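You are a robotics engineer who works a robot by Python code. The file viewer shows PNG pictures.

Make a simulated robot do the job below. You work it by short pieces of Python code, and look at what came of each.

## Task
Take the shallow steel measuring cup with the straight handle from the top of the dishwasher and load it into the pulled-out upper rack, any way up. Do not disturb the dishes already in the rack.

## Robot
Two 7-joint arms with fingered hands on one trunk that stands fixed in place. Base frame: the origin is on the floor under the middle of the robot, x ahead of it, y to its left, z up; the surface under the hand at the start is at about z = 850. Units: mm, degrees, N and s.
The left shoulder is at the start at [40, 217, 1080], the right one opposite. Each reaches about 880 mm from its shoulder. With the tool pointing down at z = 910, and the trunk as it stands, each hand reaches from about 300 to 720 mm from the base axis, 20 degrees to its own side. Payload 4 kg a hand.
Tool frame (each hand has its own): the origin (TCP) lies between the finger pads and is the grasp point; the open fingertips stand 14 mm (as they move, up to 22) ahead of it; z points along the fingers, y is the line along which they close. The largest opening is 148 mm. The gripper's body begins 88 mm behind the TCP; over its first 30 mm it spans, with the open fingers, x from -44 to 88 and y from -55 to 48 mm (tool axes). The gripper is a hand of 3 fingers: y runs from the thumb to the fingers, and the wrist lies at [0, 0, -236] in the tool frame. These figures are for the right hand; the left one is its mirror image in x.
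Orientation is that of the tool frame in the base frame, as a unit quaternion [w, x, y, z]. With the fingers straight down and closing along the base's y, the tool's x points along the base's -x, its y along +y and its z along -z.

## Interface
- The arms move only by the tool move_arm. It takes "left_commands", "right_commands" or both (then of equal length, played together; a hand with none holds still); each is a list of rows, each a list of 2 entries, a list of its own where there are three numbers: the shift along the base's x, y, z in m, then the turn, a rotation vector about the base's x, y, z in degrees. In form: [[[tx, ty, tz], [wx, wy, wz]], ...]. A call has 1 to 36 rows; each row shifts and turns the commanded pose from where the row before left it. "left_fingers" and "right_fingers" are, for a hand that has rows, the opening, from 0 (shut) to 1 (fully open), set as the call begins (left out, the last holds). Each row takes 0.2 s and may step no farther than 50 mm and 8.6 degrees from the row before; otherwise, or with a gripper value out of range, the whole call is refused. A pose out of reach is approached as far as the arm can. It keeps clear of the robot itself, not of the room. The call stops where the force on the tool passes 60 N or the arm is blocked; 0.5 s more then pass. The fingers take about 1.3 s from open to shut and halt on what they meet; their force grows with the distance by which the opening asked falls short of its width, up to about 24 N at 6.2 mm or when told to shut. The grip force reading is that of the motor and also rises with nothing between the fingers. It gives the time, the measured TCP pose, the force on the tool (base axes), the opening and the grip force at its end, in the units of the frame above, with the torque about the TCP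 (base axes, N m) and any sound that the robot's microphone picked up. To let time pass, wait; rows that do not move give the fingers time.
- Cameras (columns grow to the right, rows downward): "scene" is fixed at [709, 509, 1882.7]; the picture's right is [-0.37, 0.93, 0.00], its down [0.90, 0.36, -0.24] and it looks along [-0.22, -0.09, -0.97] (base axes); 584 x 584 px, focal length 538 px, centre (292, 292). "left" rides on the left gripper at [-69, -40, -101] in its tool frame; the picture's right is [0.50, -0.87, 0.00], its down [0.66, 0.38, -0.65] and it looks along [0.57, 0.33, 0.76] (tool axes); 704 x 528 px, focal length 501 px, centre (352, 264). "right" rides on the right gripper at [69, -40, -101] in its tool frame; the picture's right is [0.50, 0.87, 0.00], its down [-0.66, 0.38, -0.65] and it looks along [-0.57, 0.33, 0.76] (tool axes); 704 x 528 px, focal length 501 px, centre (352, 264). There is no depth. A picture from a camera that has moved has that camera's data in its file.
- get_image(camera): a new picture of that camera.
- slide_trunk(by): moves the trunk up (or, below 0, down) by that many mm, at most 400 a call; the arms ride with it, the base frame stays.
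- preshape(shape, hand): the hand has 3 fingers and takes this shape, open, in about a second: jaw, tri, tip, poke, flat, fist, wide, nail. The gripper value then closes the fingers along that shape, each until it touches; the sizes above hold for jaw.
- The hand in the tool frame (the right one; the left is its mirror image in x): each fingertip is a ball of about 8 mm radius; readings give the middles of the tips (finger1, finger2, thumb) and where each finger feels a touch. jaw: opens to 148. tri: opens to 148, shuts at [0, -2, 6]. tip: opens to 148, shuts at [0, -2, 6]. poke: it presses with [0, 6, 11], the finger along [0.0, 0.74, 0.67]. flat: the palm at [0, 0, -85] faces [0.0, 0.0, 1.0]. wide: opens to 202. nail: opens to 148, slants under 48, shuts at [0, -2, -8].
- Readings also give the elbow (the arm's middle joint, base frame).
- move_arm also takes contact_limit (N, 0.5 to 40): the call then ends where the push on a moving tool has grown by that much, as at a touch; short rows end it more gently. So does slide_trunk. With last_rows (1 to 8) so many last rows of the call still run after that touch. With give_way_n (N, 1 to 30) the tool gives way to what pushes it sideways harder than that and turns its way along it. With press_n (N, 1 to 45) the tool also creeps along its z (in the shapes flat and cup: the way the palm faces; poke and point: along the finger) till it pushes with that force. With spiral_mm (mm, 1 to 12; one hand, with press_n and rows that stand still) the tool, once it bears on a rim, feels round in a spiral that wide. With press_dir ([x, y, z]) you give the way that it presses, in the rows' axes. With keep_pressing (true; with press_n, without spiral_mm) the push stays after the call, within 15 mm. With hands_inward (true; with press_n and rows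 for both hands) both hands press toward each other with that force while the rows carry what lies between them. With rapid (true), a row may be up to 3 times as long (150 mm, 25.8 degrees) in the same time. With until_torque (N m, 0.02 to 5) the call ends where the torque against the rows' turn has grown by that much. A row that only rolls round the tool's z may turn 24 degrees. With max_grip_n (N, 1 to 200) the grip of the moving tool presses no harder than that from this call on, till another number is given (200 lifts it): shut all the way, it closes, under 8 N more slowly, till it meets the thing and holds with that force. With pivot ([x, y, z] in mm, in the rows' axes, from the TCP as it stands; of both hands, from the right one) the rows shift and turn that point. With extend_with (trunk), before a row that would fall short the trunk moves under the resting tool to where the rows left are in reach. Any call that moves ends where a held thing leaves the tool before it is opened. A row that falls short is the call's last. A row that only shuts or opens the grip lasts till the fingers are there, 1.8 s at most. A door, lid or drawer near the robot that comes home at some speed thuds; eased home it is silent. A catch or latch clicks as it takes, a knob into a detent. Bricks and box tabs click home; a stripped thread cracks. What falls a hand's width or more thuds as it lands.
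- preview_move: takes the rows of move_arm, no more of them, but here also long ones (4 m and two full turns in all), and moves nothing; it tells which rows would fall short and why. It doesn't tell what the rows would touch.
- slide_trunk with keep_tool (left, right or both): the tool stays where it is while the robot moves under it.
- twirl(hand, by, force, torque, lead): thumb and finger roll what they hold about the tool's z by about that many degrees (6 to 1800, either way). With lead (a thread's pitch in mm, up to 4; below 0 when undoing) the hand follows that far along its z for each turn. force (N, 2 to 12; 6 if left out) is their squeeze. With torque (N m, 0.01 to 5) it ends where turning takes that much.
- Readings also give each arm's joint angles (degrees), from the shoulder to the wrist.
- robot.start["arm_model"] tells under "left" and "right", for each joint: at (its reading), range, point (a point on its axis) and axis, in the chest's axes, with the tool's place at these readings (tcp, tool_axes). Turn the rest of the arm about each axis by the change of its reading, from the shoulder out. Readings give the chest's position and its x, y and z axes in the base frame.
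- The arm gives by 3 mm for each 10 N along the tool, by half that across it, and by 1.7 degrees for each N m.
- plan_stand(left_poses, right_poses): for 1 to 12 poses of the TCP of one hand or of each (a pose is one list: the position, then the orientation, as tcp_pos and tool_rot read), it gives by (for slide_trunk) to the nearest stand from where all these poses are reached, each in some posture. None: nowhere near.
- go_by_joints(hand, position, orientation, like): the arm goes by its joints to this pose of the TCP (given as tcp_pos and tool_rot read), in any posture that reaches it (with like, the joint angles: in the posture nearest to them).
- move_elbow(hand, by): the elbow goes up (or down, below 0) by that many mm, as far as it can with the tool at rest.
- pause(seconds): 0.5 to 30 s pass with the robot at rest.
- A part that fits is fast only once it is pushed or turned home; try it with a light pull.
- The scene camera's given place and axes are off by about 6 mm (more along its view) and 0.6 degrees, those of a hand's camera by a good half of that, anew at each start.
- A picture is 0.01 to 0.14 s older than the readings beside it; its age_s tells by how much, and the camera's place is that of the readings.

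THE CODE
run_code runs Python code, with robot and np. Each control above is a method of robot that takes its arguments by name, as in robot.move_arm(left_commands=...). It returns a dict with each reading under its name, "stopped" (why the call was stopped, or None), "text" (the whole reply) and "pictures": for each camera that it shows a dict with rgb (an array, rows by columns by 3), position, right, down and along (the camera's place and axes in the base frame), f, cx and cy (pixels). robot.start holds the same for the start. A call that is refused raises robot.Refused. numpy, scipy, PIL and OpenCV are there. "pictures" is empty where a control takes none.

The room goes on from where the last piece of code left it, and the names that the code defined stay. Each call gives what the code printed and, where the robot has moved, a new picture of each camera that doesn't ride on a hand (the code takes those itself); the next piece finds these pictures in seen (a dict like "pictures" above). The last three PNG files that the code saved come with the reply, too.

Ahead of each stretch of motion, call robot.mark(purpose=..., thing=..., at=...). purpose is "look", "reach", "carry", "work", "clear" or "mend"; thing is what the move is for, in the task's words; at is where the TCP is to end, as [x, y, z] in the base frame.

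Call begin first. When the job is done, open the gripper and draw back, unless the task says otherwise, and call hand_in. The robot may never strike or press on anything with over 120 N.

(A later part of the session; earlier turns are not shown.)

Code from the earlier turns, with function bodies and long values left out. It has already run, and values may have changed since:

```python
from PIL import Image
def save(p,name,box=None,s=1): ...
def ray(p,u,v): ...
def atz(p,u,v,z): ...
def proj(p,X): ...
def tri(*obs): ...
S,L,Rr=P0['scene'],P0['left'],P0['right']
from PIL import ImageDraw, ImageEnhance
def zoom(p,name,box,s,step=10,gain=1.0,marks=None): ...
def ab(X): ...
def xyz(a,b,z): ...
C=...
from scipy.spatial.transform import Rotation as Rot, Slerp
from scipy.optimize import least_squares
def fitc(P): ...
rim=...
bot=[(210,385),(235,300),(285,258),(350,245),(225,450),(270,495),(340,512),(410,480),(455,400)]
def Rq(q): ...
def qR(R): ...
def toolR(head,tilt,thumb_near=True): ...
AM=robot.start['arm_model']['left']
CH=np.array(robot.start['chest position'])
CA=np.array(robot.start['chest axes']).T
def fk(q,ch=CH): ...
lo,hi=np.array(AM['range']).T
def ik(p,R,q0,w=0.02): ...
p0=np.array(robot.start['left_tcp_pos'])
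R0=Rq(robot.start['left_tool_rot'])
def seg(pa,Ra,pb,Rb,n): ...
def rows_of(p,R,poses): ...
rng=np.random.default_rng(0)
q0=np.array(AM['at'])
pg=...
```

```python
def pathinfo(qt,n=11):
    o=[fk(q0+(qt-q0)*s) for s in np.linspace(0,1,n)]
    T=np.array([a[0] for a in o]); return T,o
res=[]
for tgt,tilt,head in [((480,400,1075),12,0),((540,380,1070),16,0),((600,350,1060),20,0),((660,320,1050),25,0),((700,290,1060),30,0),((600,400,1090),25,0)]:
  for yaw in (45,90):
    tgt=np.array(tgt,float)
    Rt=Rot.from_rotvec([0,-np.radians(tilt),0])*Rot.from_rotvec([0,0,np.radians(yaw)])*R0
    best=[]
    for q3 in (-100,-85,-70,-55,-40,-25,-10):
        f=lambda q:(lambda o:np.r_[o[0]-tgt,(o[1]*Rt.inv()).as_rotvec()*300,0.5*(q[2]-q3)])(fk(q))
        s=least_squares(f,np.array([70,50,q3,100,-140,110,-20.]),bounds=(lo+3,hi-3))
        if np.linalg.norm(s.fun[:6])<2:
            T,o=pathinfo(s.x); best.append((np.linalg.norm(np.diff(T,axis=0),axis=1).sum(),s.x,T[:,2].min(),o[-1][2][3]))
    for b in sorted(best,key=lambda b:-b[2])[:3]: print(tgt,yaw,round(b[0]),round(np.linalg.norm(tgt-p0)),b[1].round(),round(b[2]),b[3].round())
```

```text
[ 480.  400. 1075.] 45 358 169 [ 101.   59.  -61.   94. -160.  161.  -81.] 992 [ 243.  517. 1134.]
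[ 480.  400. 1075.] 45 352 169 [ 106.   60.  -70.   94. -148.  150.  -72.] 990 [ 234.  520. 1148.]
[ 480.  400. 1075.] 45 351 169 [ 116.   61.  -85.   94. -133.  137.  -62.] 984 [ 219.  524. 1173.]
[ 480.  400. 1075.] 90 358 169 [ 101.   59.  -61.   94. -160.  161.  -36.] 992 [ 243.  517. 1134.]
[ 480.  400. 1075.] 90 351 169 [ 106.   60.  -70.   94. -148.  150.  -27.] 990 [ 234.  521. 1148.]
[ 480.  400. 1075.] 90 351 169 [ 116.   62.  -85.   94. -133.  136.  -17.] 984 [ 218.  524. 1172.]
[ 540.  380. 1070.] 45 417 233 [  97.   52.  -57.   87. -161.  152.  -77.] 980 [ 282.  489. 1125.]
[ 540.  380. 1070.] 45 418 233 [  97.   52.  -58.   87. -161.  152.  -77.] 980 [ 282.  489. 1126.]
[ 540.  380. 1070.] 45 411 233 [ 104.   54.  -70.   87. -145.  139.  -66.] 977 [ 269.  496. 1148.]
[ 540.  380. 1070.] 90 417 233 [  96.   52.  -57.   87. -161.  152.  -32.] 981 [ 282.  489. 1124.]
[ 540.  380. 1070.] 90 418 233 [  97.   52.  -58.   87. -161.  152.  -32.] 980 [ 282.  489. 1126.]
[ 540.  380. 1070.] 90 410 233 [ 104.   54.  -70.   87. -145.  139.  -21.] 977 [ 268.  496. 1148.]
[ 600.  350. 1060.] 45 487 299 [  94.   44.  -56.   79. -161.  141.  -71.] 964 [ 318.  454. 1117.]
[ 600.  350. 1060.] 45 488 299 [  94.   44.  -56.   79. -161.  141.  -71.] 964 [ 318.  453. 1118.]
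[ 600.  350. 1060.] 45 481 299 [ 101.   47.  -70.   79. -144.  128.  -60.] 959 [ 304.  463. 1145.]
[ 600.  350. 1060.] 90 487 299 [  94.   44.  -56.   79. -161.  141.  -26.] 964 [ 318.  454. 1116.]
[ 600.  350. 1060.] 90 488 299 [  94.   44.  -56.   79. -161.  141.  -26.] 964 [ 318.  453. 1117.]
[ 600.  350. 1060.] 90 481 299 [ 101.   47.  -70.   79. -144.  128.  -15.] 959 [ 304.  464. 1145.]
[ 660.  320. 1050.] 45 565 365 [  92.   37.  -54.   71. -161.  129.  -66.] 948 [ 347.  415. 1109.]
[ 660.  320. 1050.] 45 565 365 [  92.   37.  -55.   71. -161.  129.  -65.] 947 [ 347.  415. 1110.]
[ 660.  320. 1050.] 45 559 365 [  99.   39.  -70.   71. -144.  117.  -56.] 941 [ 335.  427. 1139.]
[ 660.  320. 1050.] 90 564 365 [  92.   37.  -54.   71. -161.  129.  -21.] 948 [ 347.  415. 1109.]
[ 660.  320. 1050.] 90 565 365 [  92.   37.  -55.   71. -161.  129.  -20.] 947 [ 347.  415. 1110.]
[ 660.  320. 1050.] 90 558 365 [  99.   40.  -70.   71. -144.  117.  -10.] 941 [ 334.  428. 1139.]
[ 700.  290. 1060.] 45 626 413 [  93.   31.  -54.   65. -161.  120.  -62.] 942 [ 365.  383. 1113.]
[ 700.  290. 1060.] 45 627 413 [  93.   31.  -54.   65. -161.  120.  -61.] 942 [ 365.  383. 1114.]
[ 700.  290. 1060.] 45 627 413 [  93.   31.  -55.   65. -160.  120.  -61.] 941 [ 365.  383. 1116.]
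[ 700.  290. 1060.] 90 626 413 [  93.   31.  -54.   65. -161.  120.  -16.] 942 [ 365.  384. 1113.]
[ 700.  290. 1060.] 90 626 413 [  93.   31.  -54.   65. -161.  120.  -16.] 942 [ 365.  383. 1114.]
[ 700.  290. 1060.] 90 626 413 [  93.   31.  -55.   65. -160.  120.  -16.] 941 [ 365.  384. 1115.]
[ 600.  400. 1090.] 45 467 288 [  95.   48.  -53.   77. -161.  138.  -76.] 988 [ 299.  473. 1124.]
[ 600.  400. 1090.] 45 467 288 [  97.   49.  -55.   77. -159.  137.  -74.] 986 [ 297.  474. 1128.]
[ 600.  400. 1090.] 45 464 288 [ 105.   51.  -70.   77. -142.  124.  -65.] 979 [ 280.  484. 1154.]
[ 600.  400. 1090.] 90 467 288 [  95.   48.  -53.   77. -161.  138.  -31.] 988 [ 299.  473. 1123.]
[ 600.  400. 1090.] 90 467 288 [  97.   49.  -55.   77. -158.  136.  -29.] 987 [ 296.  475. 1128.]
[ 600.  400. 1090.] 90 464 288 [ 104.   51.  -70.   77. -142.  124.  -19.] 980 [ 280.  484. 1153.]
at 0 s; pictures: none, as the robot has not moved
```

```python
robot.mark(purpose="reach",thing="steel measuring cup",at=[785,266,868])
def show(r):
    print(r['text'])
def cur(r): return np.array(r['left_tcp_pos']),Rq(r['left_tool_rot'])
tg=np.array([680,300,1050.]); Rt=toolR(4,26,False)
ql,e=ik(tg,Rt,np.array([96,35,-64,68,-150,116,-12.]),w=0.002); print(ql.round(),e)
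try:
    r=robot.go_by_joints(hand='left',position=list(map(float,tg)),orientation=qR(Rt),like=list(map(float,ql)))
    show(r)
    L1=robot.get_image(camera='left')['pictures']['left']; save(L1,'l1.png')
except robot.Refused as ex: print('refused',ex)
```

```text
[  97.   34.  -66.   67. -152.  119.   -9.] 5.458030272399338e-06
clock: 4.8
left_tcp_pos: [679.3, 299.8, 1050.8]
left_tool_rot: [-0.164, 0.713, -0.665, 0.152]
left_ft_force: [0.4, 0.7, 0.8]
left_wrist_torque: [0.0, -0.01, 0.02]
left_finger_gap: 148.0
left_gripper_force: 0.1
left_shape: jaw
left_fingertips: [[-71.1, 41.2, 6.1], [71.0, 41.6, 6.4], [0.4, -82.0, 6.4]]
left_joint angles: [97.2, 34.9, -65.7, 68.9, -152.0, 120.2, -8.0]
left_elbow: [351.2, 406.7, 1135.6]
right_tcp_pos: [450.6, 44.1, 1059.9]
right_tool_rot: [0.0, 0.0, 1.0, -0.001]
right_ft_force: [0.1, 0.3, 0.7]
right_wrist_torque: [0.01, 0.01, 0.02]
right_finger_gap: 147.9
right_gripper_force: 0.1
right_shape: jaw
right_fingertips: [[70.6, 41.0, 6.3], [-70.6, 40.3, 6.1], [0.5, -81.8, 5.9]]
right_joint angles: [116.5, 5.5, -87.5, 82.3, -106.1, 121.3, 127.6]
right_elbow: [368.8, -218.1, 1247.5]
trunk travel left (down, up): [-250.0, 256.0]
chest position: [5.6, 0.5, 1082.3]
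chest axes: [[1.0, 0.0, -0.005], [0.0, 1.0, -0.0013], [0.005, 0.0013, 1.0]]
at 5 s; pictures: scene, l1.png
```

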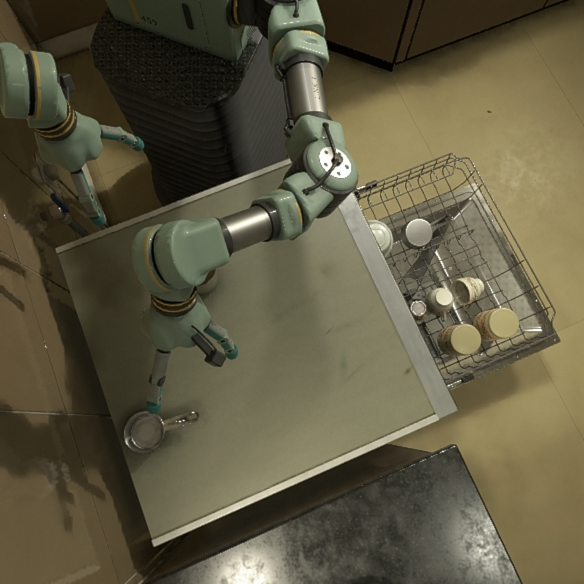

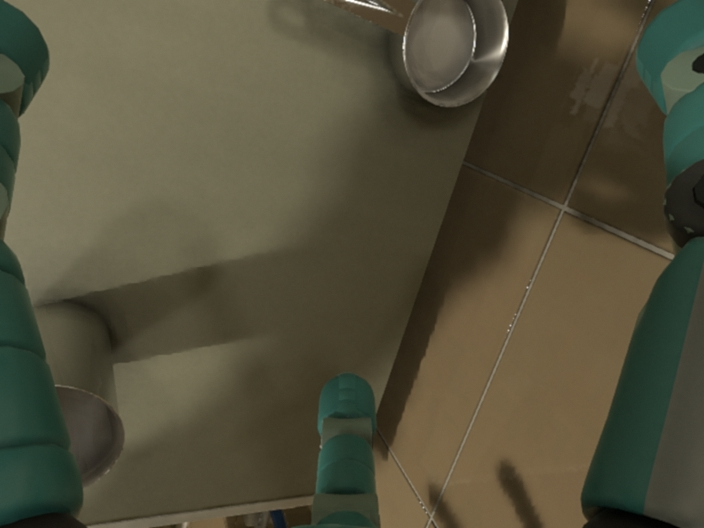

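```python
zoom(L1,'l1.png',(320,0,530,125),6,gain=1.3)
rimL=[(402.5,45),(404,30),(412,10),(408,75),(422,97),(445,107),(470,102),(490,85),(504,60),(508,35),(505,12)]
for z in (872,878,884,890): print(z,fitc([atz(L1,u,v,z) for u,v in rimL]))
p,R=cur(r)
for tilt in (25,27,29,31):
    Rg=toolR(4,tilt,False); pg=np.array([787,265,866.]); pp=pg+np.array([-22,-2,65.])
    poses=seg(p,R,pp,Rg,6)+seg(pp,Rg,pg,Rg,4)
    print(tilt,robot.preview_move(left_commands=rows_of(p,R,poses))['text'])
```

```text
872 (array([819.5, 260.8]), np.float64(37.4), array([ 0.2,  0.5,  0. , -0.6, -0.2, -0.1,  0.2,  0.1,  0.5, -0.1, -0.5]))
878 (array([816.3, 263. ]), np.float64(36.6), array([ 0.2,  0.5,  0. , -0.6, -0.2, -0.1,  0.2,  0.1,  0.4, -0.1, -0.5]))
884 (array([813.1, 265.3]), np.float64(35.9), array([ 0.2,  0.5,  0. , -0.6, -0.2, -0.1,  0.2,  0.1,  0.4, -0.1, -0.5]))
890 (array([809.9, 267.6]), np.float64(35.1), array([ 0.2,  0.5,  0. , -0.6, -0.2, -0.1,  0.2,  0.1,  0.4, -0.1, -0.5]))
25 every row is in reach
left fingertips at the last pose, as now bent (base frame): [[748.0, 334.0, 842.0], [758.0, 192.0, 842.0], [864.0, 271.0, 895.0]]
27 every row is in reach
left fingertips at the last pose, as now bent (base frame): [[749.0, 334.0, 841.0], [759.0, 192.0, 841.0], [863.0, 271.0, 897.0]]
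29 every row is in reach
left fingertips at the last pose, as now bent (base frame): [[750.0, 334.0, 840.0], [760.0, 192.0, 840.0], [862.0, 271.0, 900.0]]
31 every row is in reach
left fingertips at the last pose, as now bent (base frame): [[751.0, 334.0, 839.0], [761.0, 192.0, 839.0], [861.0, 271.0, 902.0]]
at 5 s; pictures: scene, l1.png
```

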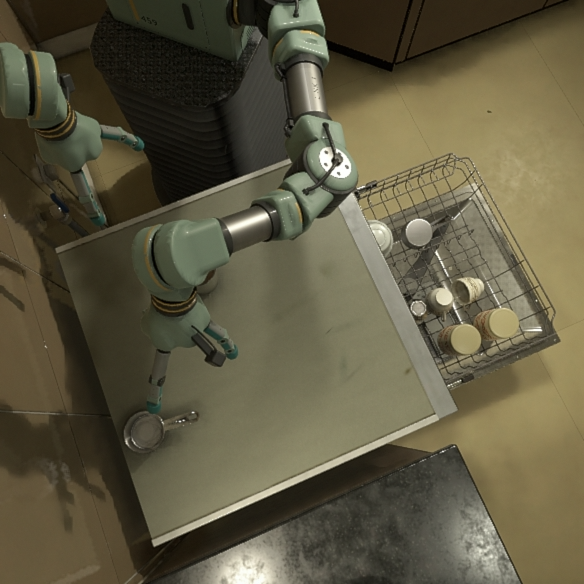

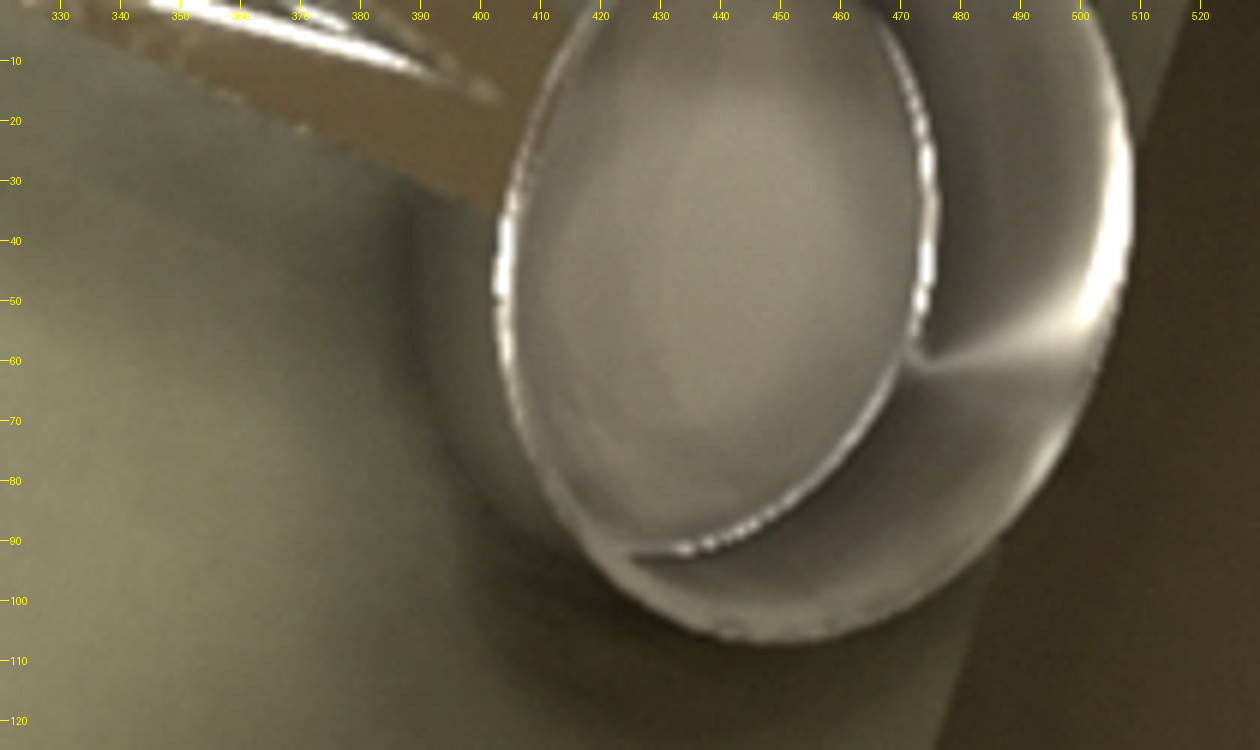

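```python
Rg=toolR(4,25,False); pg=np.array([783,262,866.]); pp=pg+np.array([-16,-1,58.])
poses=seg(p,R,pp,Rg,8)
r=robot.move_arm(left_commands=rows_of(p,R,poses),left_fingers=0.2)
show(r)
L2=robot.get_image(camera='left')['pictures']['left']; save(L2,'l1.png',s=1.6)
print({k:v for k,v in L2.items() if k!='rgb'})
```

```text
clock: 6.9
left_tcp_pos: [767.2, 263.4, 922.7]
left_tool_rot: [-0.158, 0.713, -0.666, 0.15]
left_ft_force: [0.6, -0.6, -0.7]
left_wrist_torque: [-0.01, 0.0, 0.03]
left_finger_gap: 35.4
left_gripper_force: 0.0
left_shape: jaw
left_fingertips: [[-20.0, 12.3, 6.1], [20.8, 12.1, 6.1], [0.0, -28.4, 6.3]]
left_joint angles: [91.4, 19.9, -73.3, 39.6, -140.2, 93.6, -5.6]
left_elbow: [392.1, 317.3, 1091.3]
right_tcp_pos: [450.6, 44.2, 1060.0]
right_tool_rot: [0.0, 0.0, 1.0, -0.001]
right_ft_force: [-0.6, -0.1, -0.9]
right_wrist_torque: [0.02, 0.03, 0.02]
right_finger_gap: 147.9
right_gripper_force: 0.1
right_shape: jaw
right_fingertips: [[70.6, 41.0, 6.3], [-70.6, 40.3, 6.1], [0.5, -81.8, 5.9]]
right_joint angles: [117.8, 5.1, -87.6, 81.0, -105.6, 122.3, 126.3]
right_elbow: [364.9, -217.8, 1246.6]
left joints allow a turn about the tool's z of: [170.0, -180.0]
trunk travel left (down, up): [-250.0, 256.0]
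chest position: [5.8, 0.3, 1071.7]
chest axes: [[1.0, 0.0, -0.0055], [0.0, 1.0, -0.001], [0.0055, 0.001, 1.0]]
{'position': array([ 755.8,  330.8, 1029.9]), 'right': array([ 0.8169, -0.4447,  0.3672]), 'down': array([-0.5734, -0.6951,  0.4337]), 'along': array([ 0.0623, -0.5648, -0.8228]), 'f': 501.2, 'cx': 352.0, 'cy': 264.0, 'age_s': 0.032}
at 7 s; pictures: scene, l1.png
```

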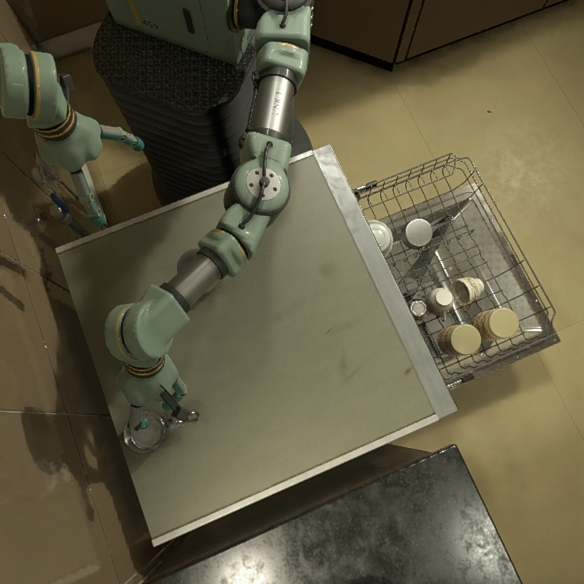

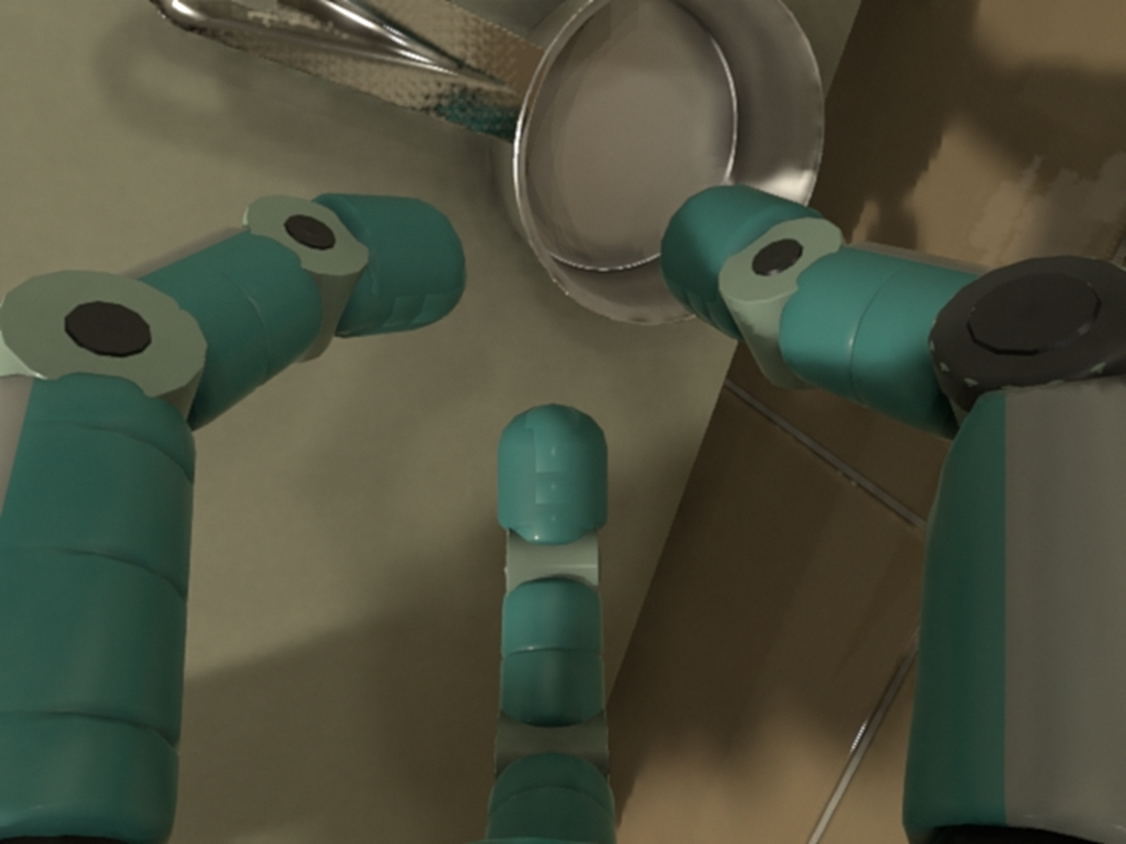

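```python
zoom(L2,'l1.png',(295,0,525,210),5,gain=1.3)
rim2=[(u/1.6,v/1.6) for u,v in [(513,160),(516,125),(530,80),(555,38),(590,2),(520,215),(537,255),(565,292),(605,316),(645,324),(695,317),(815,185),(823,135),(821,90),(805,40),(782,3)]]
bot2=[(u/1.6,v/1.6) for u,v in [(552,256),(575,266),(605,269),(635,265),(658,256),(730,175),(736,135),(734,90),(720,50),(695,15)]]
botL=[(424,92.5),(434,91.5),(445,87.5),(455,80),(464,70),(471,58),(474.5,45),(475,30),(472.5,15),(467,2)]
for z in (872,876,880,884): print(z,fitc([atz(L1,u,v,z) for u,v in rimL])[:2],fitc([atz(L2,u,v,z) for u,v in rim2]))
for z in (846,850,854,858): print(z,fitc([atz(L1,u,v,z) for u,v in botL])[:2],fitc([atz(L2,u,v,z) for u,v in bot2]))
p,R=cur(r)
for t in r['left_fingertips']: print(proj(L2,p+R.apply(t))*1.6)
```

```text
872 (array([819.5, 260.8]), np.float64(37.4)) (array([819.4, 261.3]), np.float64(37.4), array([ 0.2,  0.4,  0.3, -0. , -0.3, -0. , -0.3, -0.1, -0.2, -0.2,  0.1,  0.5,  0.1, -0.1, -0.3, -0.1]))
876 (array([817.4, 262.3]), np.float64(36.9)) (array([817.7, 263. ]), np.float64(36.4), array([ 0.2,  0.4,  0.3, -0. , -0.3, -0. , -0.3, -0.1, -0.2, -0.2,  0.1,  0.5,  0.1, -0.1, -0.3, -0.1]))
880 (array([815.3, 263.8]), np.float64(36.4)) (array([816.1, 264.8]), np.float64(35.5), array([ 0.2,  0.4,  0.3, -0. , -0.3, -0. , -0.3, -0.1, -0.2, -0.2,  0.1,  0.5,  0.1, -0.1, -0.3, -0.1]))
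884 (array([813.1, 265.3]), np.float64(35.9)) (array([814.5, 266.6]), np.float64(34.5), array([ 0.2,  0.4,  0.3, -0. , -0.3, -0. , -0.3, -0.1, -0.2, -0.2,  0.1,  0.5,  0.1, -0.1, -0.3, -0.1]))
846 (array([818.5, 262.1]), np.float64(32.2)) (array([818.8, 262.2]), np.float64(32.0), array([ 0.3,  0.2, -0.3, -0.3, -0.2,  0.8, -0.1, -0.2, -0.3,  0.2]))
850 (array([816.5, 263.5]), np.float64(31.8)) (array([817.4, 263.7]), np.float64(31.3), array([ 0.3,  0.2, -0.3, -0.3, -0.2,  0.8, -0.1, -0.2, -0.3,  0.2]))
854 (array([814.5, 264.9]), np.float64(31.4)) (array([816. , 265.2]), np.float64(30.6), array([ 0.3,  0.2, -0.3, -0.3, -0.2,  0.8, -0.1, -0.2, -0.3,  0.2]))
858 (array([812.6, 266.2]), np.float64(30.9)) (array([814.7, 266.7]), np.float64(29.9), array([ 0.3,  0.2, -0.3, -0.3, -0.2,  0.8, -0.1, -0.2, -0.3,  0.2]))
[429.64190758 302.03719255]
[562.44521243 466.17754241]
[723.94474601 284.86703561]
at 7 s; pictures: l1.png
```

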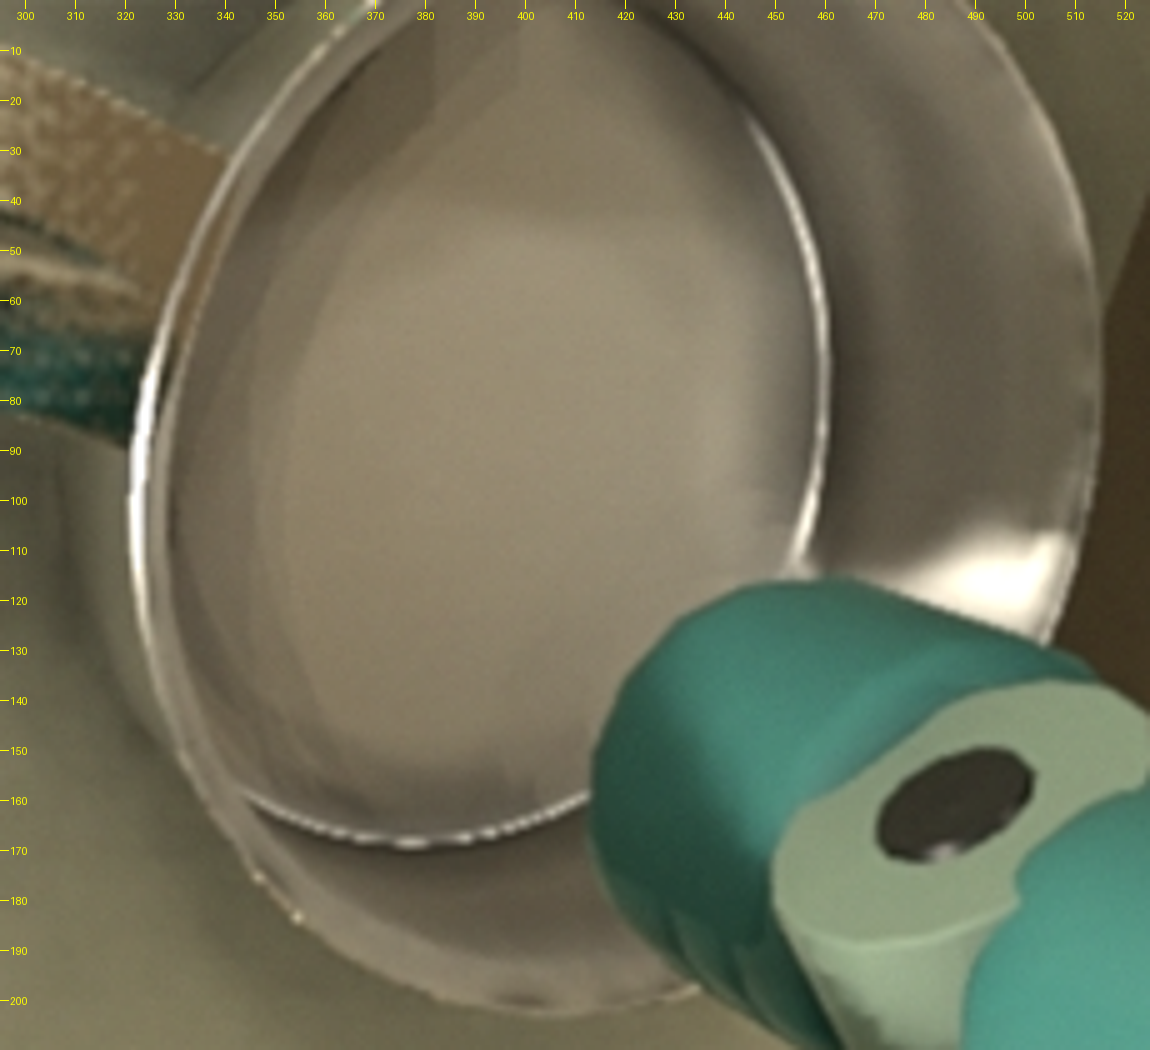

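```python
pg=np.array([779.5,259.5,868.])
robot.mark(purpose="reach",thing="steel measuring cup",at=list(pg))
p,R=cur(r)
p1=pg+np.array([-3,0,14.])
r=robot.move_arm(left_commands=rows_of(p,R,seg(p,R,p1,Rg,3)),left_fingers=0.15)
print(r['left_tcp_pos'],r['stopped'])
r=robot.move_arm(left_commands=rows_of(p1,Rg,seg(p1,Rg,pg,Rg,3)),contact_limit=4)
show(r)
L3=robot.get_image(camera='left')['pictures']['left']; save(L3,'l1.png',s=1.6)
```

```text
[777.2, 257.8, 882.5] None
clock: 9.8
left_tcp_pos: [781.7, 256.3, 868.4]
left_tool_rot: [-0.158, 0.713, -0.666, 0.15]
left_ft_force: [0.2, -0.7, 1.2]
left_wrist_torque: [0.0, 0.02, 0.01]
left_finger_gap: 22.0
left_gripper_force: 0.0
left_shape: jaw
left_fingertips: [[-17.1, 9.2, 6.4], [15.9, 8.4, 5.3], [-0.1, -19.1, 6.3]]
left_touch: [[-13.1, 12.8, 15.0], -, -]
left_joint angles: [87.2, 15.6, -71.9, 30.8, -139.1, 85.7, -6.3]
left_elbow: [398.4, 286.9, 1064.0]
right_tcp_pos: [450.7, 43.9, 1059.9]
right_tool_rot: [0.0, 0.0, 1.0, -0.001]
right_ft_force: [-0.6, 0.8, -0.3]
right_wrist_torque: [0.02, -0.04, -0.01]
right_finger_gap: 147.9
right_gripper_force: 0.1
right_shape: jaw
right_fingertips: [[70.6, 41.0, 6.3], [-70.6, 40.3, 6.1], [0.5, -81.8, 5.9]]
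right_joint angles: [117.8, 5.1, -87.6, 81.0, -105.6, 122.3, 126.3]
right_elbow: [364.9, -217.8, 1246.6]
left joints allow a turn about the tool's z of: [170.0, -180.0]
trunk travel left (down, up): [-243.0, 263.0]
chest position: [5.7, 0.1, 1071.7]
chest axes: [[1.0, 0.0, -0.0054], [0.0, 1.0, -0.0008], [0.0054, 0.0008, 1.0]]
at 10 s; pictures: scene, l1.png
```

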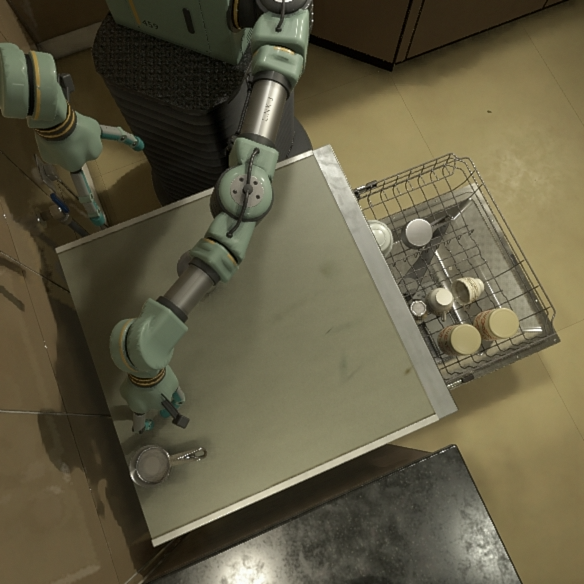

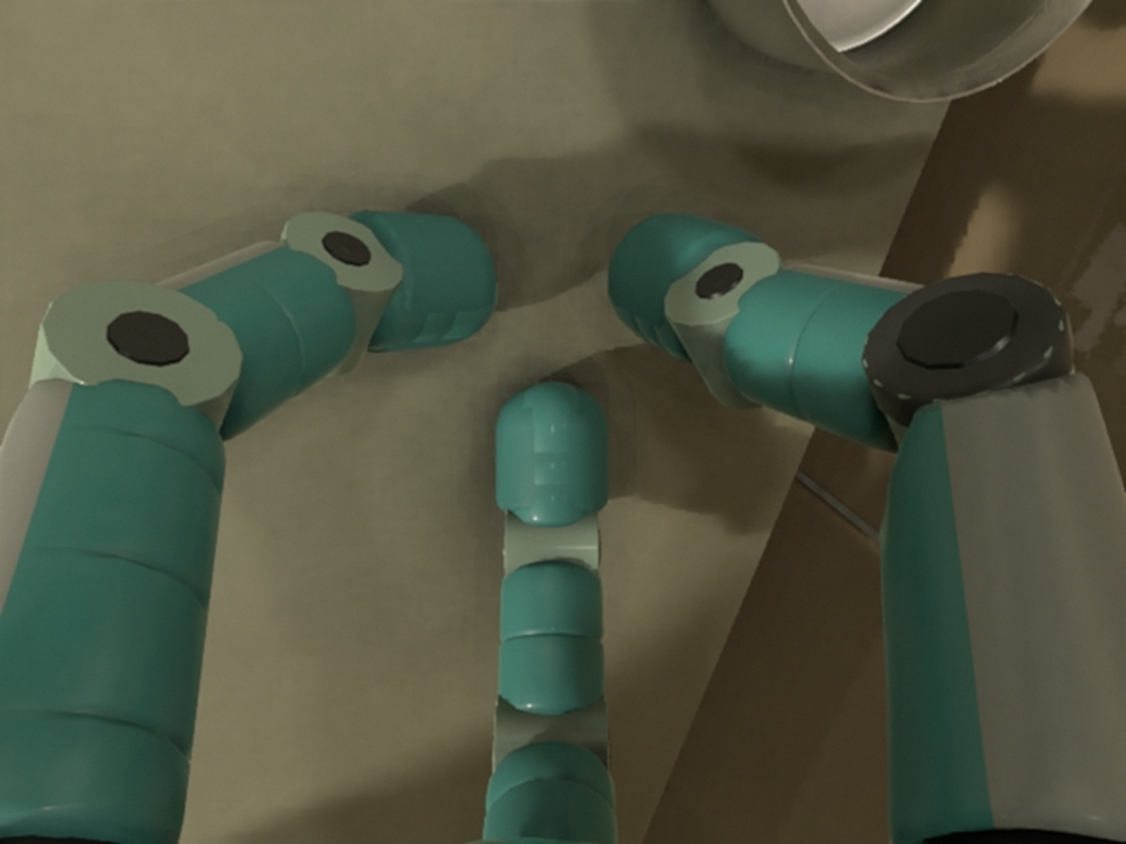

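```python
S3=seen['scene']
zoom(S3,'s1.png',(110,385,225,500),8,gain=1.5)
rim3=[(u/1.6,v/1.6) for u,v in [(783,2),(800,35),(830,67),(870,92),(915,101),(960,96),(1010,77),(1050,48),(1088,5)]]
for z in (874,878): print(z,fitc([atz(L3,u,v,z) for u,v in rim3]))
p,R=cur(r)
def toolray(P,u,v,p,R):
    o,d=ray(P,u,v); return R.inv().apply(o-p),R.inv().apply(d)
def onplane(o,d,n,c): return o+d*(c-o@n)/(d@n)
for nm,uv in dict(distal=(719,280),middle=(957,322)).items():
    o,d=toolray(L3,uv[0]/1.6,uv[1]/1.6,p,R); print('thumb',nm,[onplane(o,d,np.array([1,0,0]),c).round(1) for c in (-8,-11)])
er=np.array([-.866,.5,0]); en=np.array([-.5,-.866,0])
for nm,uv in dict(distal=(346,248),middle=(148,337)).items():
    o,d=toolray(L3,uv[0]/1.6,uv[1]/1.6,p,R); 
    for c in (8,11):
        X=onplane(o,d,en,c); print('f1',nm,round(X@er,1),round(X[2],1))
for t in r['left_fingertips']: print(proj(L3,p+R.apply(t))*1.6)
print(p+R.apply([-13.1,12.8,15.0]))
```

```text
874 (array([868.1, 298.1]), np.float64(37.3), array([-0.1,  0.2,  0.1,  0. , -0.2, -0.2,  0.2,  0.3, -0.2]))
878 (array([864.2, 299.1]), np.float64(35.9), array([-0.1,  0.2,  0.1,  0. , -0.2, -0.2,  0.2,  0.2, -0.2]))
thumb distal [array([ -8. , -27.8,  -2.1]), array([-11. , -28.3,  -6.9])]
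thumb middle [array([ -8. , -50.3, -29.5]), array([-11. , -49.7, -32.9])]
f1 distal 39.8 -4.1
f1 distal 39.9 -8.9
f1 middle 53.6 -34.7
f1 middle 52.9 -38.0
[467.98878658 311.00079417]
[576.13255809 448.7033142 ]
[679.03252099 314.67835356]
[775.63065813 268.9545043  849.33493745]
at 10 s; pictures: s1.png
```

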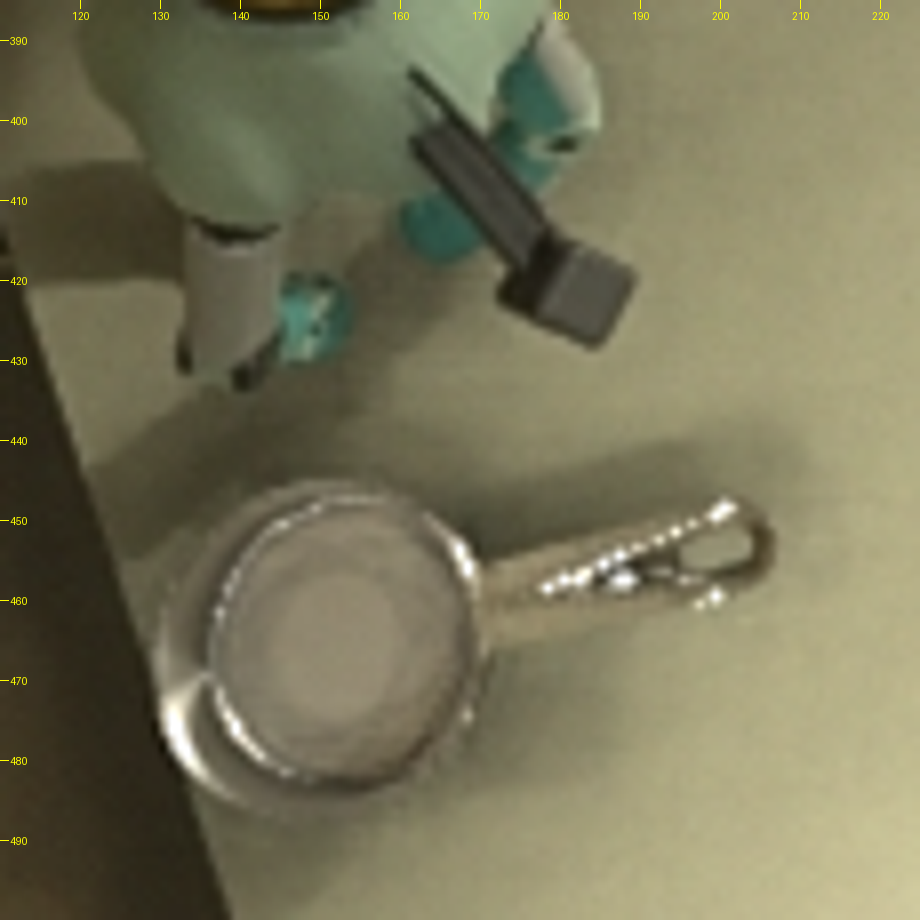

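```python
st=robot.start
def tips(rd,h): 
    p=np.array(rd[h+'_tcp_pos']);R=Rq(rd[h+'_tool_rot']); return [p+R.apply(t) for t in rd[h+'_fingertips']]
def panel(items,name,s=8,half=18,gain=1.5):
    W=2*half*s; n=len(items); cols=min(n,4); rws=(n+cols-1)//cols
    out=Image.new('RGB',(W*cols,W*rws))
    for i,(P,uv) in enumerate(items):
        u,v=uv; b=(int(round(u))-half,int(round(v))-half,int(round(u))+half,int(round(v))+half)
        im=Image.fromarray(np.clip(np.asarray(P['rgb']).astype(float)*gain,0,255).astype('uint8')).crop(b).resize((W,W),Image.BICUBIC)
        d=ImageDraw.Draw(im); x=(u-b[0])*s;y=(v-b[1])*s
        d.line([x-5,y,x+5,y],fill=(255,0,0)); d.line([x,y-5,x,y+5],fill=(255,0,0)); d.text((3,3),f"{i}: {u:.1f},{v:.1f}",fill=(255,255,0))
        out.paste(im,((i%cols)*W,(i//cols)*W))
    out.save(name)
T0=tips(st,'left')+tips(st,'right'); T3=tips(r,'left'); r3=r
panel([(S,proj(S,X)) for X in T0]+[(S3,proj(S3,X)) for X in T3]+[(S3,(330,145)),(L,(557,162)),(L,(585,115))],'s1.png')
zoom(L3,'l1.png',(200,100,500,350),4,step=20,gain=1.4,marks=T3)
zoom(L,'r1.png',(280,340,420,460),6,step=20,gain=1.4,marks=T0[:3])
```

```text
at 10 s; pictures: s1.png, l1.png, r1.png
```

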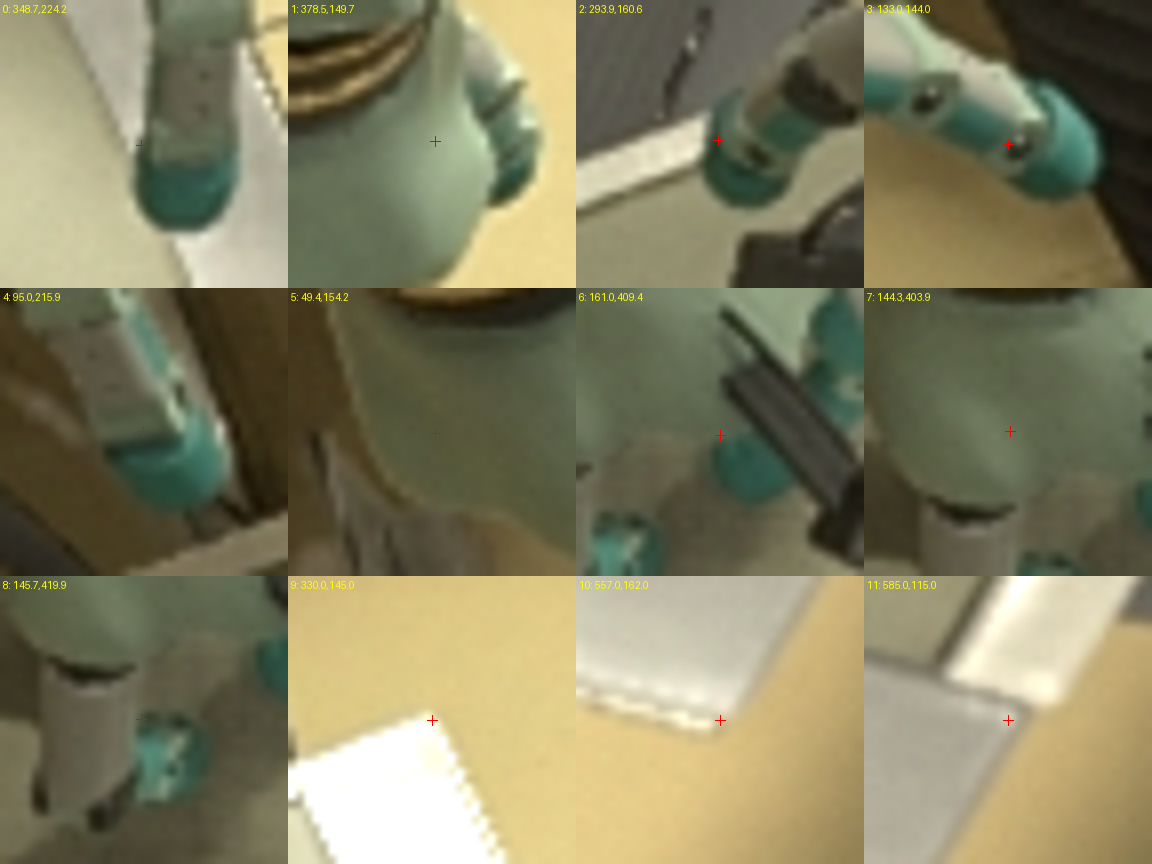

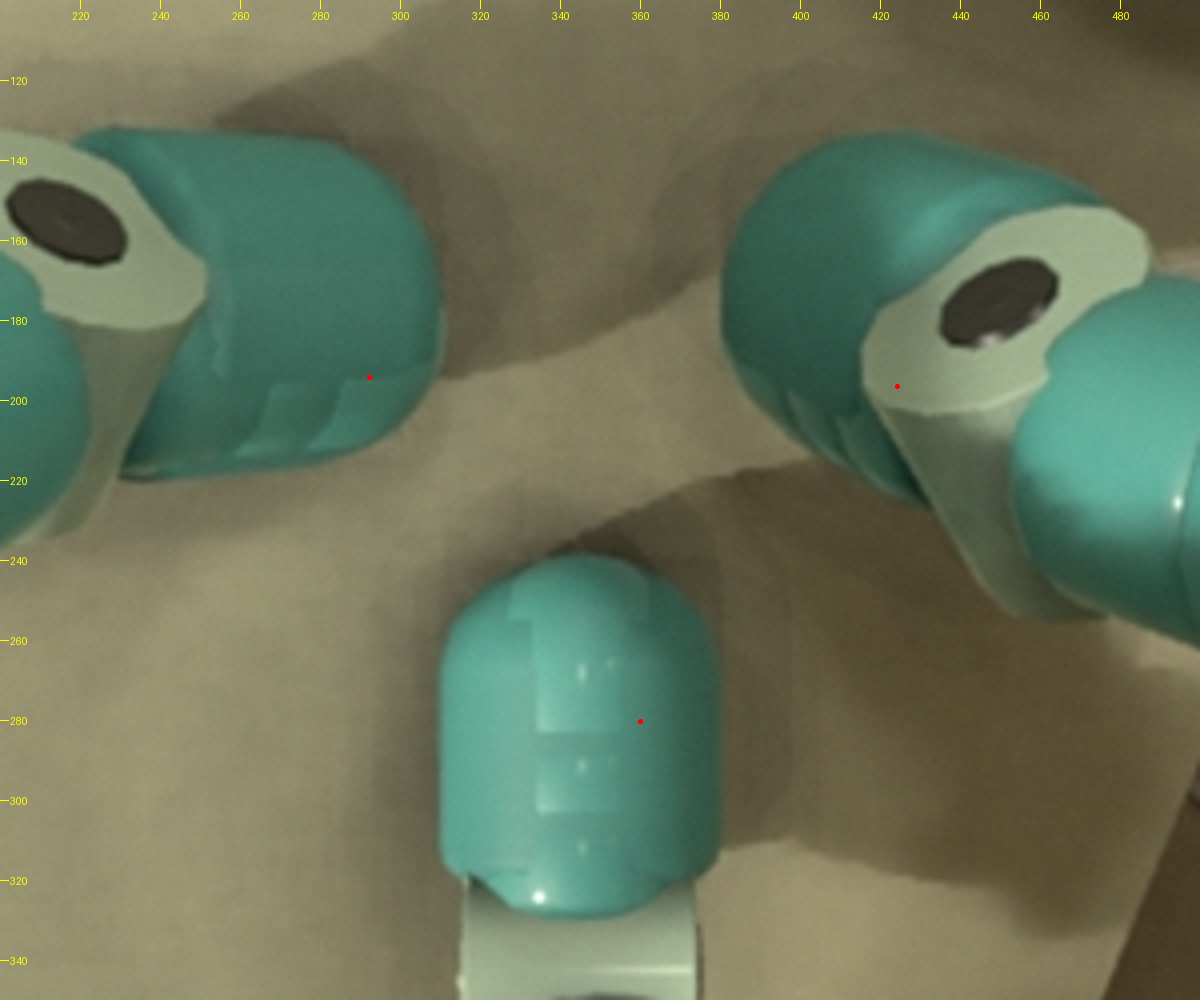

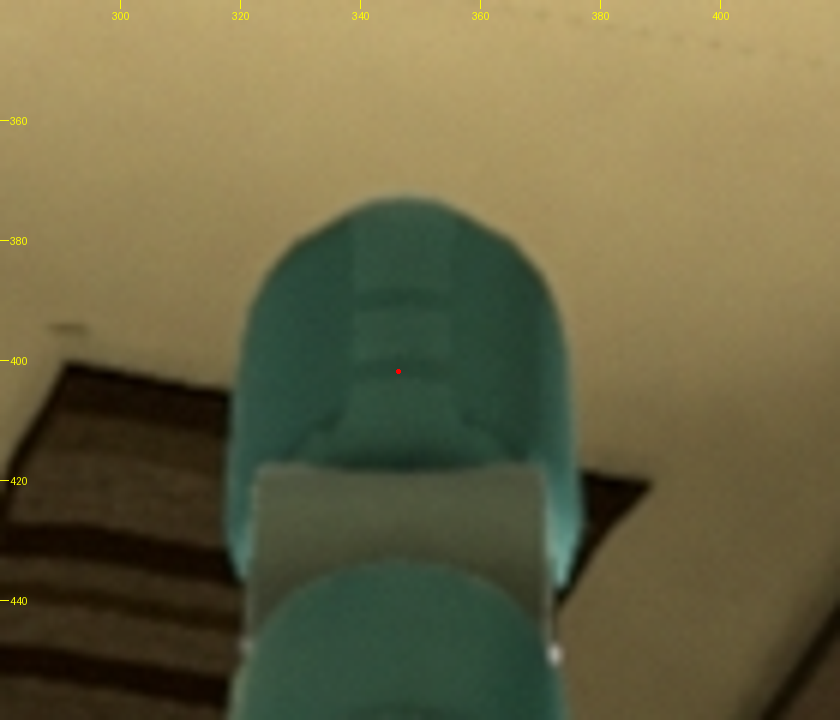

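```python
camR=np.array([[0.4976,-0.8674,0],[0.6552,0.3763,-0.6551],[0.5684,0.3258,0.7555]])
def camM(P): return np.array([P['right'],P['down'],P['along']])
ct=R0.inv().apply(L['position']-p0); camR=camM(L)@R0.as_matrix(); print(ct,camR)
def toolpose(P):
    R=Rot.from_matrix(camM(P).T@camR); return P['position']-R.apply(ct),R
for P in (L1,L2,L3): print(toolpose(P)[0].round(1))
def corr(P,x):
    Q=dict(P); M=camM(P); Q['position']=P['position']+M.T@x[:3]
    M2=(M.T@Rot.from_rotvec(np.radians(x[3:6])).as_matrix()).T
    Q['right'],Q['down'],Q['along']=M2; return Q
p3,R3=toolpose(L3); T3=[p3+R3.apply(t) for t in r3['left_fingertips']]
p2,R2=toolpose(L2); T2=[p2+R2.apply(t) for t in [[-20.0, 12.3, 6.1], [20.8, 12.1, 6.1], [0.0, -28.4, 6.3]]]
known=[('s',S,T0[0],(354.3,228.5),1),('s',S,T0[2],(297.7,163.3),1),('s',S,T0[3],(138.3,145.3),1),('s',S,T0[4],(99,218.7),1),('s',S3,T3[0],(165.3,412),1),('s',S3,T3[2],(148.5,424.5),1),
('l',L,T0[1],(347.2,401),2),('l',L3,T3[0],(271,175),3),('l',L3,T3[1],(345,273),3),('l',L3,T3[2],(420,173),3),('l',L2,T2[1],(345.5,286),3),('l',L2,T2[0],(250,165),3),('l',L2,T2[2],(454,157),3)]
rimS=[(105+u/8,385+v/8) for u,v in rim]
rimS3=[(110+u/8,385+v/8) for u,v in [(158,650),(185,565),(250,500),(335,478),(420,505),(478,575),(490,650),(465,735),(400,797),(310,818),(225,797),(172,735)]]
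pairs=[(l,s) for k,(l,s) in C.items() if k in('w1','w2','x1','x2','w3','w4','w6','w7','w8','corner','cupbase','w4b','w4c','w6b','w6c')]+[((142,105),(444,296.5)),((40,163),(504,323))]
def resid(x):
    cs=lambda P:corr(P,x[0:6]); cl=lambda P:corr(P,x[6:12])
    o=list(x[0:3]/np.array([5,5,8]))+list(x[3:6]/0.45)+list(x[6:9]/2.5)+list(x[9:12]/0.25)
    for k,P,X,uv,sg in known: o+=list((proj(cs(P) if k=='s' else cl(P),X)-uv)/sg)
    cA=x[12:14];cB=x[14:16];zr,rr,rb=x[16:19]
    def circ(Q,pts,c,z,rad,sg): return [(np.linalg.norm(atz(Q,u,v,z)[:2]-c)-rad)/sg for u,v in pts]
    o+=circ(cs(S),rimS,cA,zr,rr,2)+circ(cl(L1),rimL,cA,zr,rr,1)+circ(cl(L2),rim2,cA,zr,rr,1)+circ(cl(L3),rim3,cB,zr,rr,1)+circ(cs(S3),rimS3,cB,zr,rr,2)
    o+=circ(cl(L1),botL,cA,851,rb,1)+circ(cl(L2),bot2,cA,851,rb,1)
    Lc,Sc=cl(L),cs(S)
    for l,s in pairs:
        (o1,d1),(o2,d2)=ray(Lc,*l),ray(Sc,*s); n=np.cross(d1,d2); o.append((o1-o2)@n/np.linalg.norm(n)/2.5)
    o+=list((atz(Lc,556.5,162.5,850)-atz(Sc,329.7,144.5,850))[:2]/2)
    return np.array(o)
sol=least_squares(resid,np.r_[np.zeros(12),819,262,868,298,877,37,32]); xs=sol.x
print(xs.round(2),sol.cost); print(sol.fun[:38].round(1)); print(sol.fun[-19:].round(1))
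cs=lambda P:corr(P,xs[0:6]); cl=lambda P:corr(P,xs[6:12])
for k,(l,s) in C.items():
    X,e=tri((cl(L),*l),(cs(S),*s)); print(k,X,ab(X),e)
```

```text
[ -67.91492777  -40.93611493 -101.73611493] [[ 0.49933361 -0.86640307  0.00059693]
 [ 0.65575498  0.37761095 -0.65378905]
 [ 0.56623513  0.32693464  0.75663464]]
[ 678.6  300.8 1048. ]
[766.4 263.2 920.5]
[779.9 257.4 865.4]
[ -4.61  -2.28  10.19   0.28  -0.19  -0.22   0.21   3.81   7.     0.37   0.11   0.12 815.81 258.44 862.94 293.79 875.24  36.16  29.86] 42.536335315289904
[-0.9 -0.5  1.3  0.6 -0.4 -0.5  0.1  1.5  2.8  1.5  0.4  0.5 -0.  -0.8  1.3  0.  -1.6  0.8 -1.  -0.2 -0.4  1.4  1.  -0.5 -1.1 -0.5  1.3 -0.2  0.8 -2.2 -2.5
  1.2 -0.3 -1.7  2.3  2.2 -1.8  0.9]
[ 0.  -0.4  0.6  0.3 -0.5  0.3 -0.3  0.   0.1 -0.6 -0.4  0.5  1.  -0.5  0.  -0.8  0.5  1.   0.9]
w1 [-34.3 688.1 649.9] [462. 511. 650.] [0.0, 0.0]
w2 [ -7.8 717.9 647.3] [502. 513. 647.] [0.4, 0.4]
x1 [ -7.9 661.5 563.2] [462. 473. 563.] [0.7, 0.7]
x2 [ 18.4 694.1 551.9] [504. 478. 552.] [0.4, 0.4]
w3 [ 54.5 736.7 535.7] [559. 482. 536.] [0.6, 0.6]
tine [ 76.  747.4 568.1] [582. 475. 568.] [1.1, 1.1]
w4 [100.6 777.2 541.2] [621. 478. 541.] [0.4, 0.4]
w5 [130.6 783.5 563.7] [646. 462. 564.] [0.6, 0.6]
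w6 [135.7 811.  543.9] [669. 478. 544.] [0.4, 0.4]
w7 [143.6 866.1 651.2] [714. 511. 651.] [0.0, 0.0]
w8 [191.7 871.9 541.4] [752. 481. 541.] [0.1, 0.1]
corner [-60.8 621.2 645. ] [396. 482. 645.] [0.8, 0.8]
corner2 [-61.8 662.8 649.4] [425. 512. 649.] [0.6, 0.6]
shelf [-14.7 642.6 631.8] [444. 465. 632.] [1.7, 1.7]
hend [ 72.2 671.9 583.6] [526. 424. 584.] [0.1, 0.1]
cupbase [144.9 618.2 589. ] [540. 335. 589.] [0.5, 0.5]
lyingfoot [204.1 815.1 566.3] [721. 432. 566.] [2.4, 2.4]
lyingmouth [253.  764.  590.7] [719. 361. 591.] [1.3, 1.3]
w2b [ 50.4 665.  559.8] [506. 435. 560.] [0.4, 0.4]
w4b [130.3 747.2 549.6] [620. 436. 550.] [0.7, 0.7]
w4c [158.7 719.1 553.5] [621. 396. 554.] [1.2, 1.2]
w6b [165.4 780.9 552.3] [669. 435. 552.] [0.6, 0.6]
w6c [194.1 750.4 560.7] [668. 393. 561.] [0.0, 0.0]
at 10 s; pictures: none, as the robot has not moved
```

```python
robot.mark(purpose="mend",thing="steel measuring cup",at=[848,293,872])
pc,Rc=np.array([779.3,257.1,868.5]),Rg   # commanded pose as I know it
Rh=toolR(5,46,False); ph=np.array([825,291,945.])
pm=np.array([779,260,905.]); Rm=toolR(4,29,False)
poses=seg(pc,Rc,pm,Rm,2)+seg(pm,Rm,ph,Rh,4)
rows=rows_of(pc,Rc,poses)
print(robot.preview_move(left_commands=rows_of(pc,Rc,poses+seg(ph,Rh,np.array([848,293,870.]),Rh,3)))['text'])
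r=robot.move_arm(left_commands=rows); print(r['left_tcp_pos'],r['stopped'],r['left_ft_force'])
r=robot.preshape(shape='poke',hand='left'); show(r)
L4=robot.get_image(camera='left')['pictures']['left']; save(L4,'l1.png',s=1.6)
ct=np.array([-69,-40,-101.]); print(toolpose(L4)[0])
```

```text
every row is in reach
left fingertips at the last pose, as now bent (base frame): [[846.0, 309.0, 859.0], [849.0, 277.0, 859.0], [867.0, 295.0, 879.0]]
[826.5, 291.2, 943.9] None [-0.1, -0.7, 0.5]
clock: 13.1
left_tcp_pos: [826.3, 291.4, 943.8]
left_tool_rot: [-0.287, 0.679, -0.622, 0.263]
left_ft_force: [-0.2, 0.1, -0.2]
left_wrist_torque: [0.01, -0.02, -0.03]
left_finger_gap: 0.0
left_gripper_force: 0.1
left_shape: poke
left_fingertips: [[-14.5, 9.5, -31.4], [15.1, 8.3, -31.5], [-0.1, 6.7, 3.9]]
left_joint angles: [86.8, 24.6, -70.7, 46.7, -144.9, 69.7, 10.0]
left_elbow: [383.9, 342.8, 1067.1]
right_tcp_pos: [450.6, 44.2, 1059.9]
right_tool_rot: [0.0, 0.0, 1.0, -0.001]
right_ft_force: [-0.6, -0.4, 0.1]
right_wrist_torque: [-0.01, 0.0, -0.04]
right_finger_gap: 147.9
right_gripper_force: 0.1
right_shape: jaw
right_fingertips: [[70.6, 41.0, 6.3], [-70.6, 40.3, 6.1], [0.5, -81.8, 5.9]]
right_joint angles: [117.3, 5.3, -87.6, 81.6, -105.8, 121.8, 126.9]
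right_elbow: [367.1, -221.0, 1244.9]
trunk travel left (down, up): [-250.0, 256.0]
chest position: [6.8, 1.1, 1077.2]
chest axes: [[1.0, 0.0, -0.0053], [0.0, 1.0, -0.0011], [0.0053, 0.0011, 1.0]]
[825.28137422 291.26483682 943.74237937]
at 13 s; pictures: scene, l1.png
```

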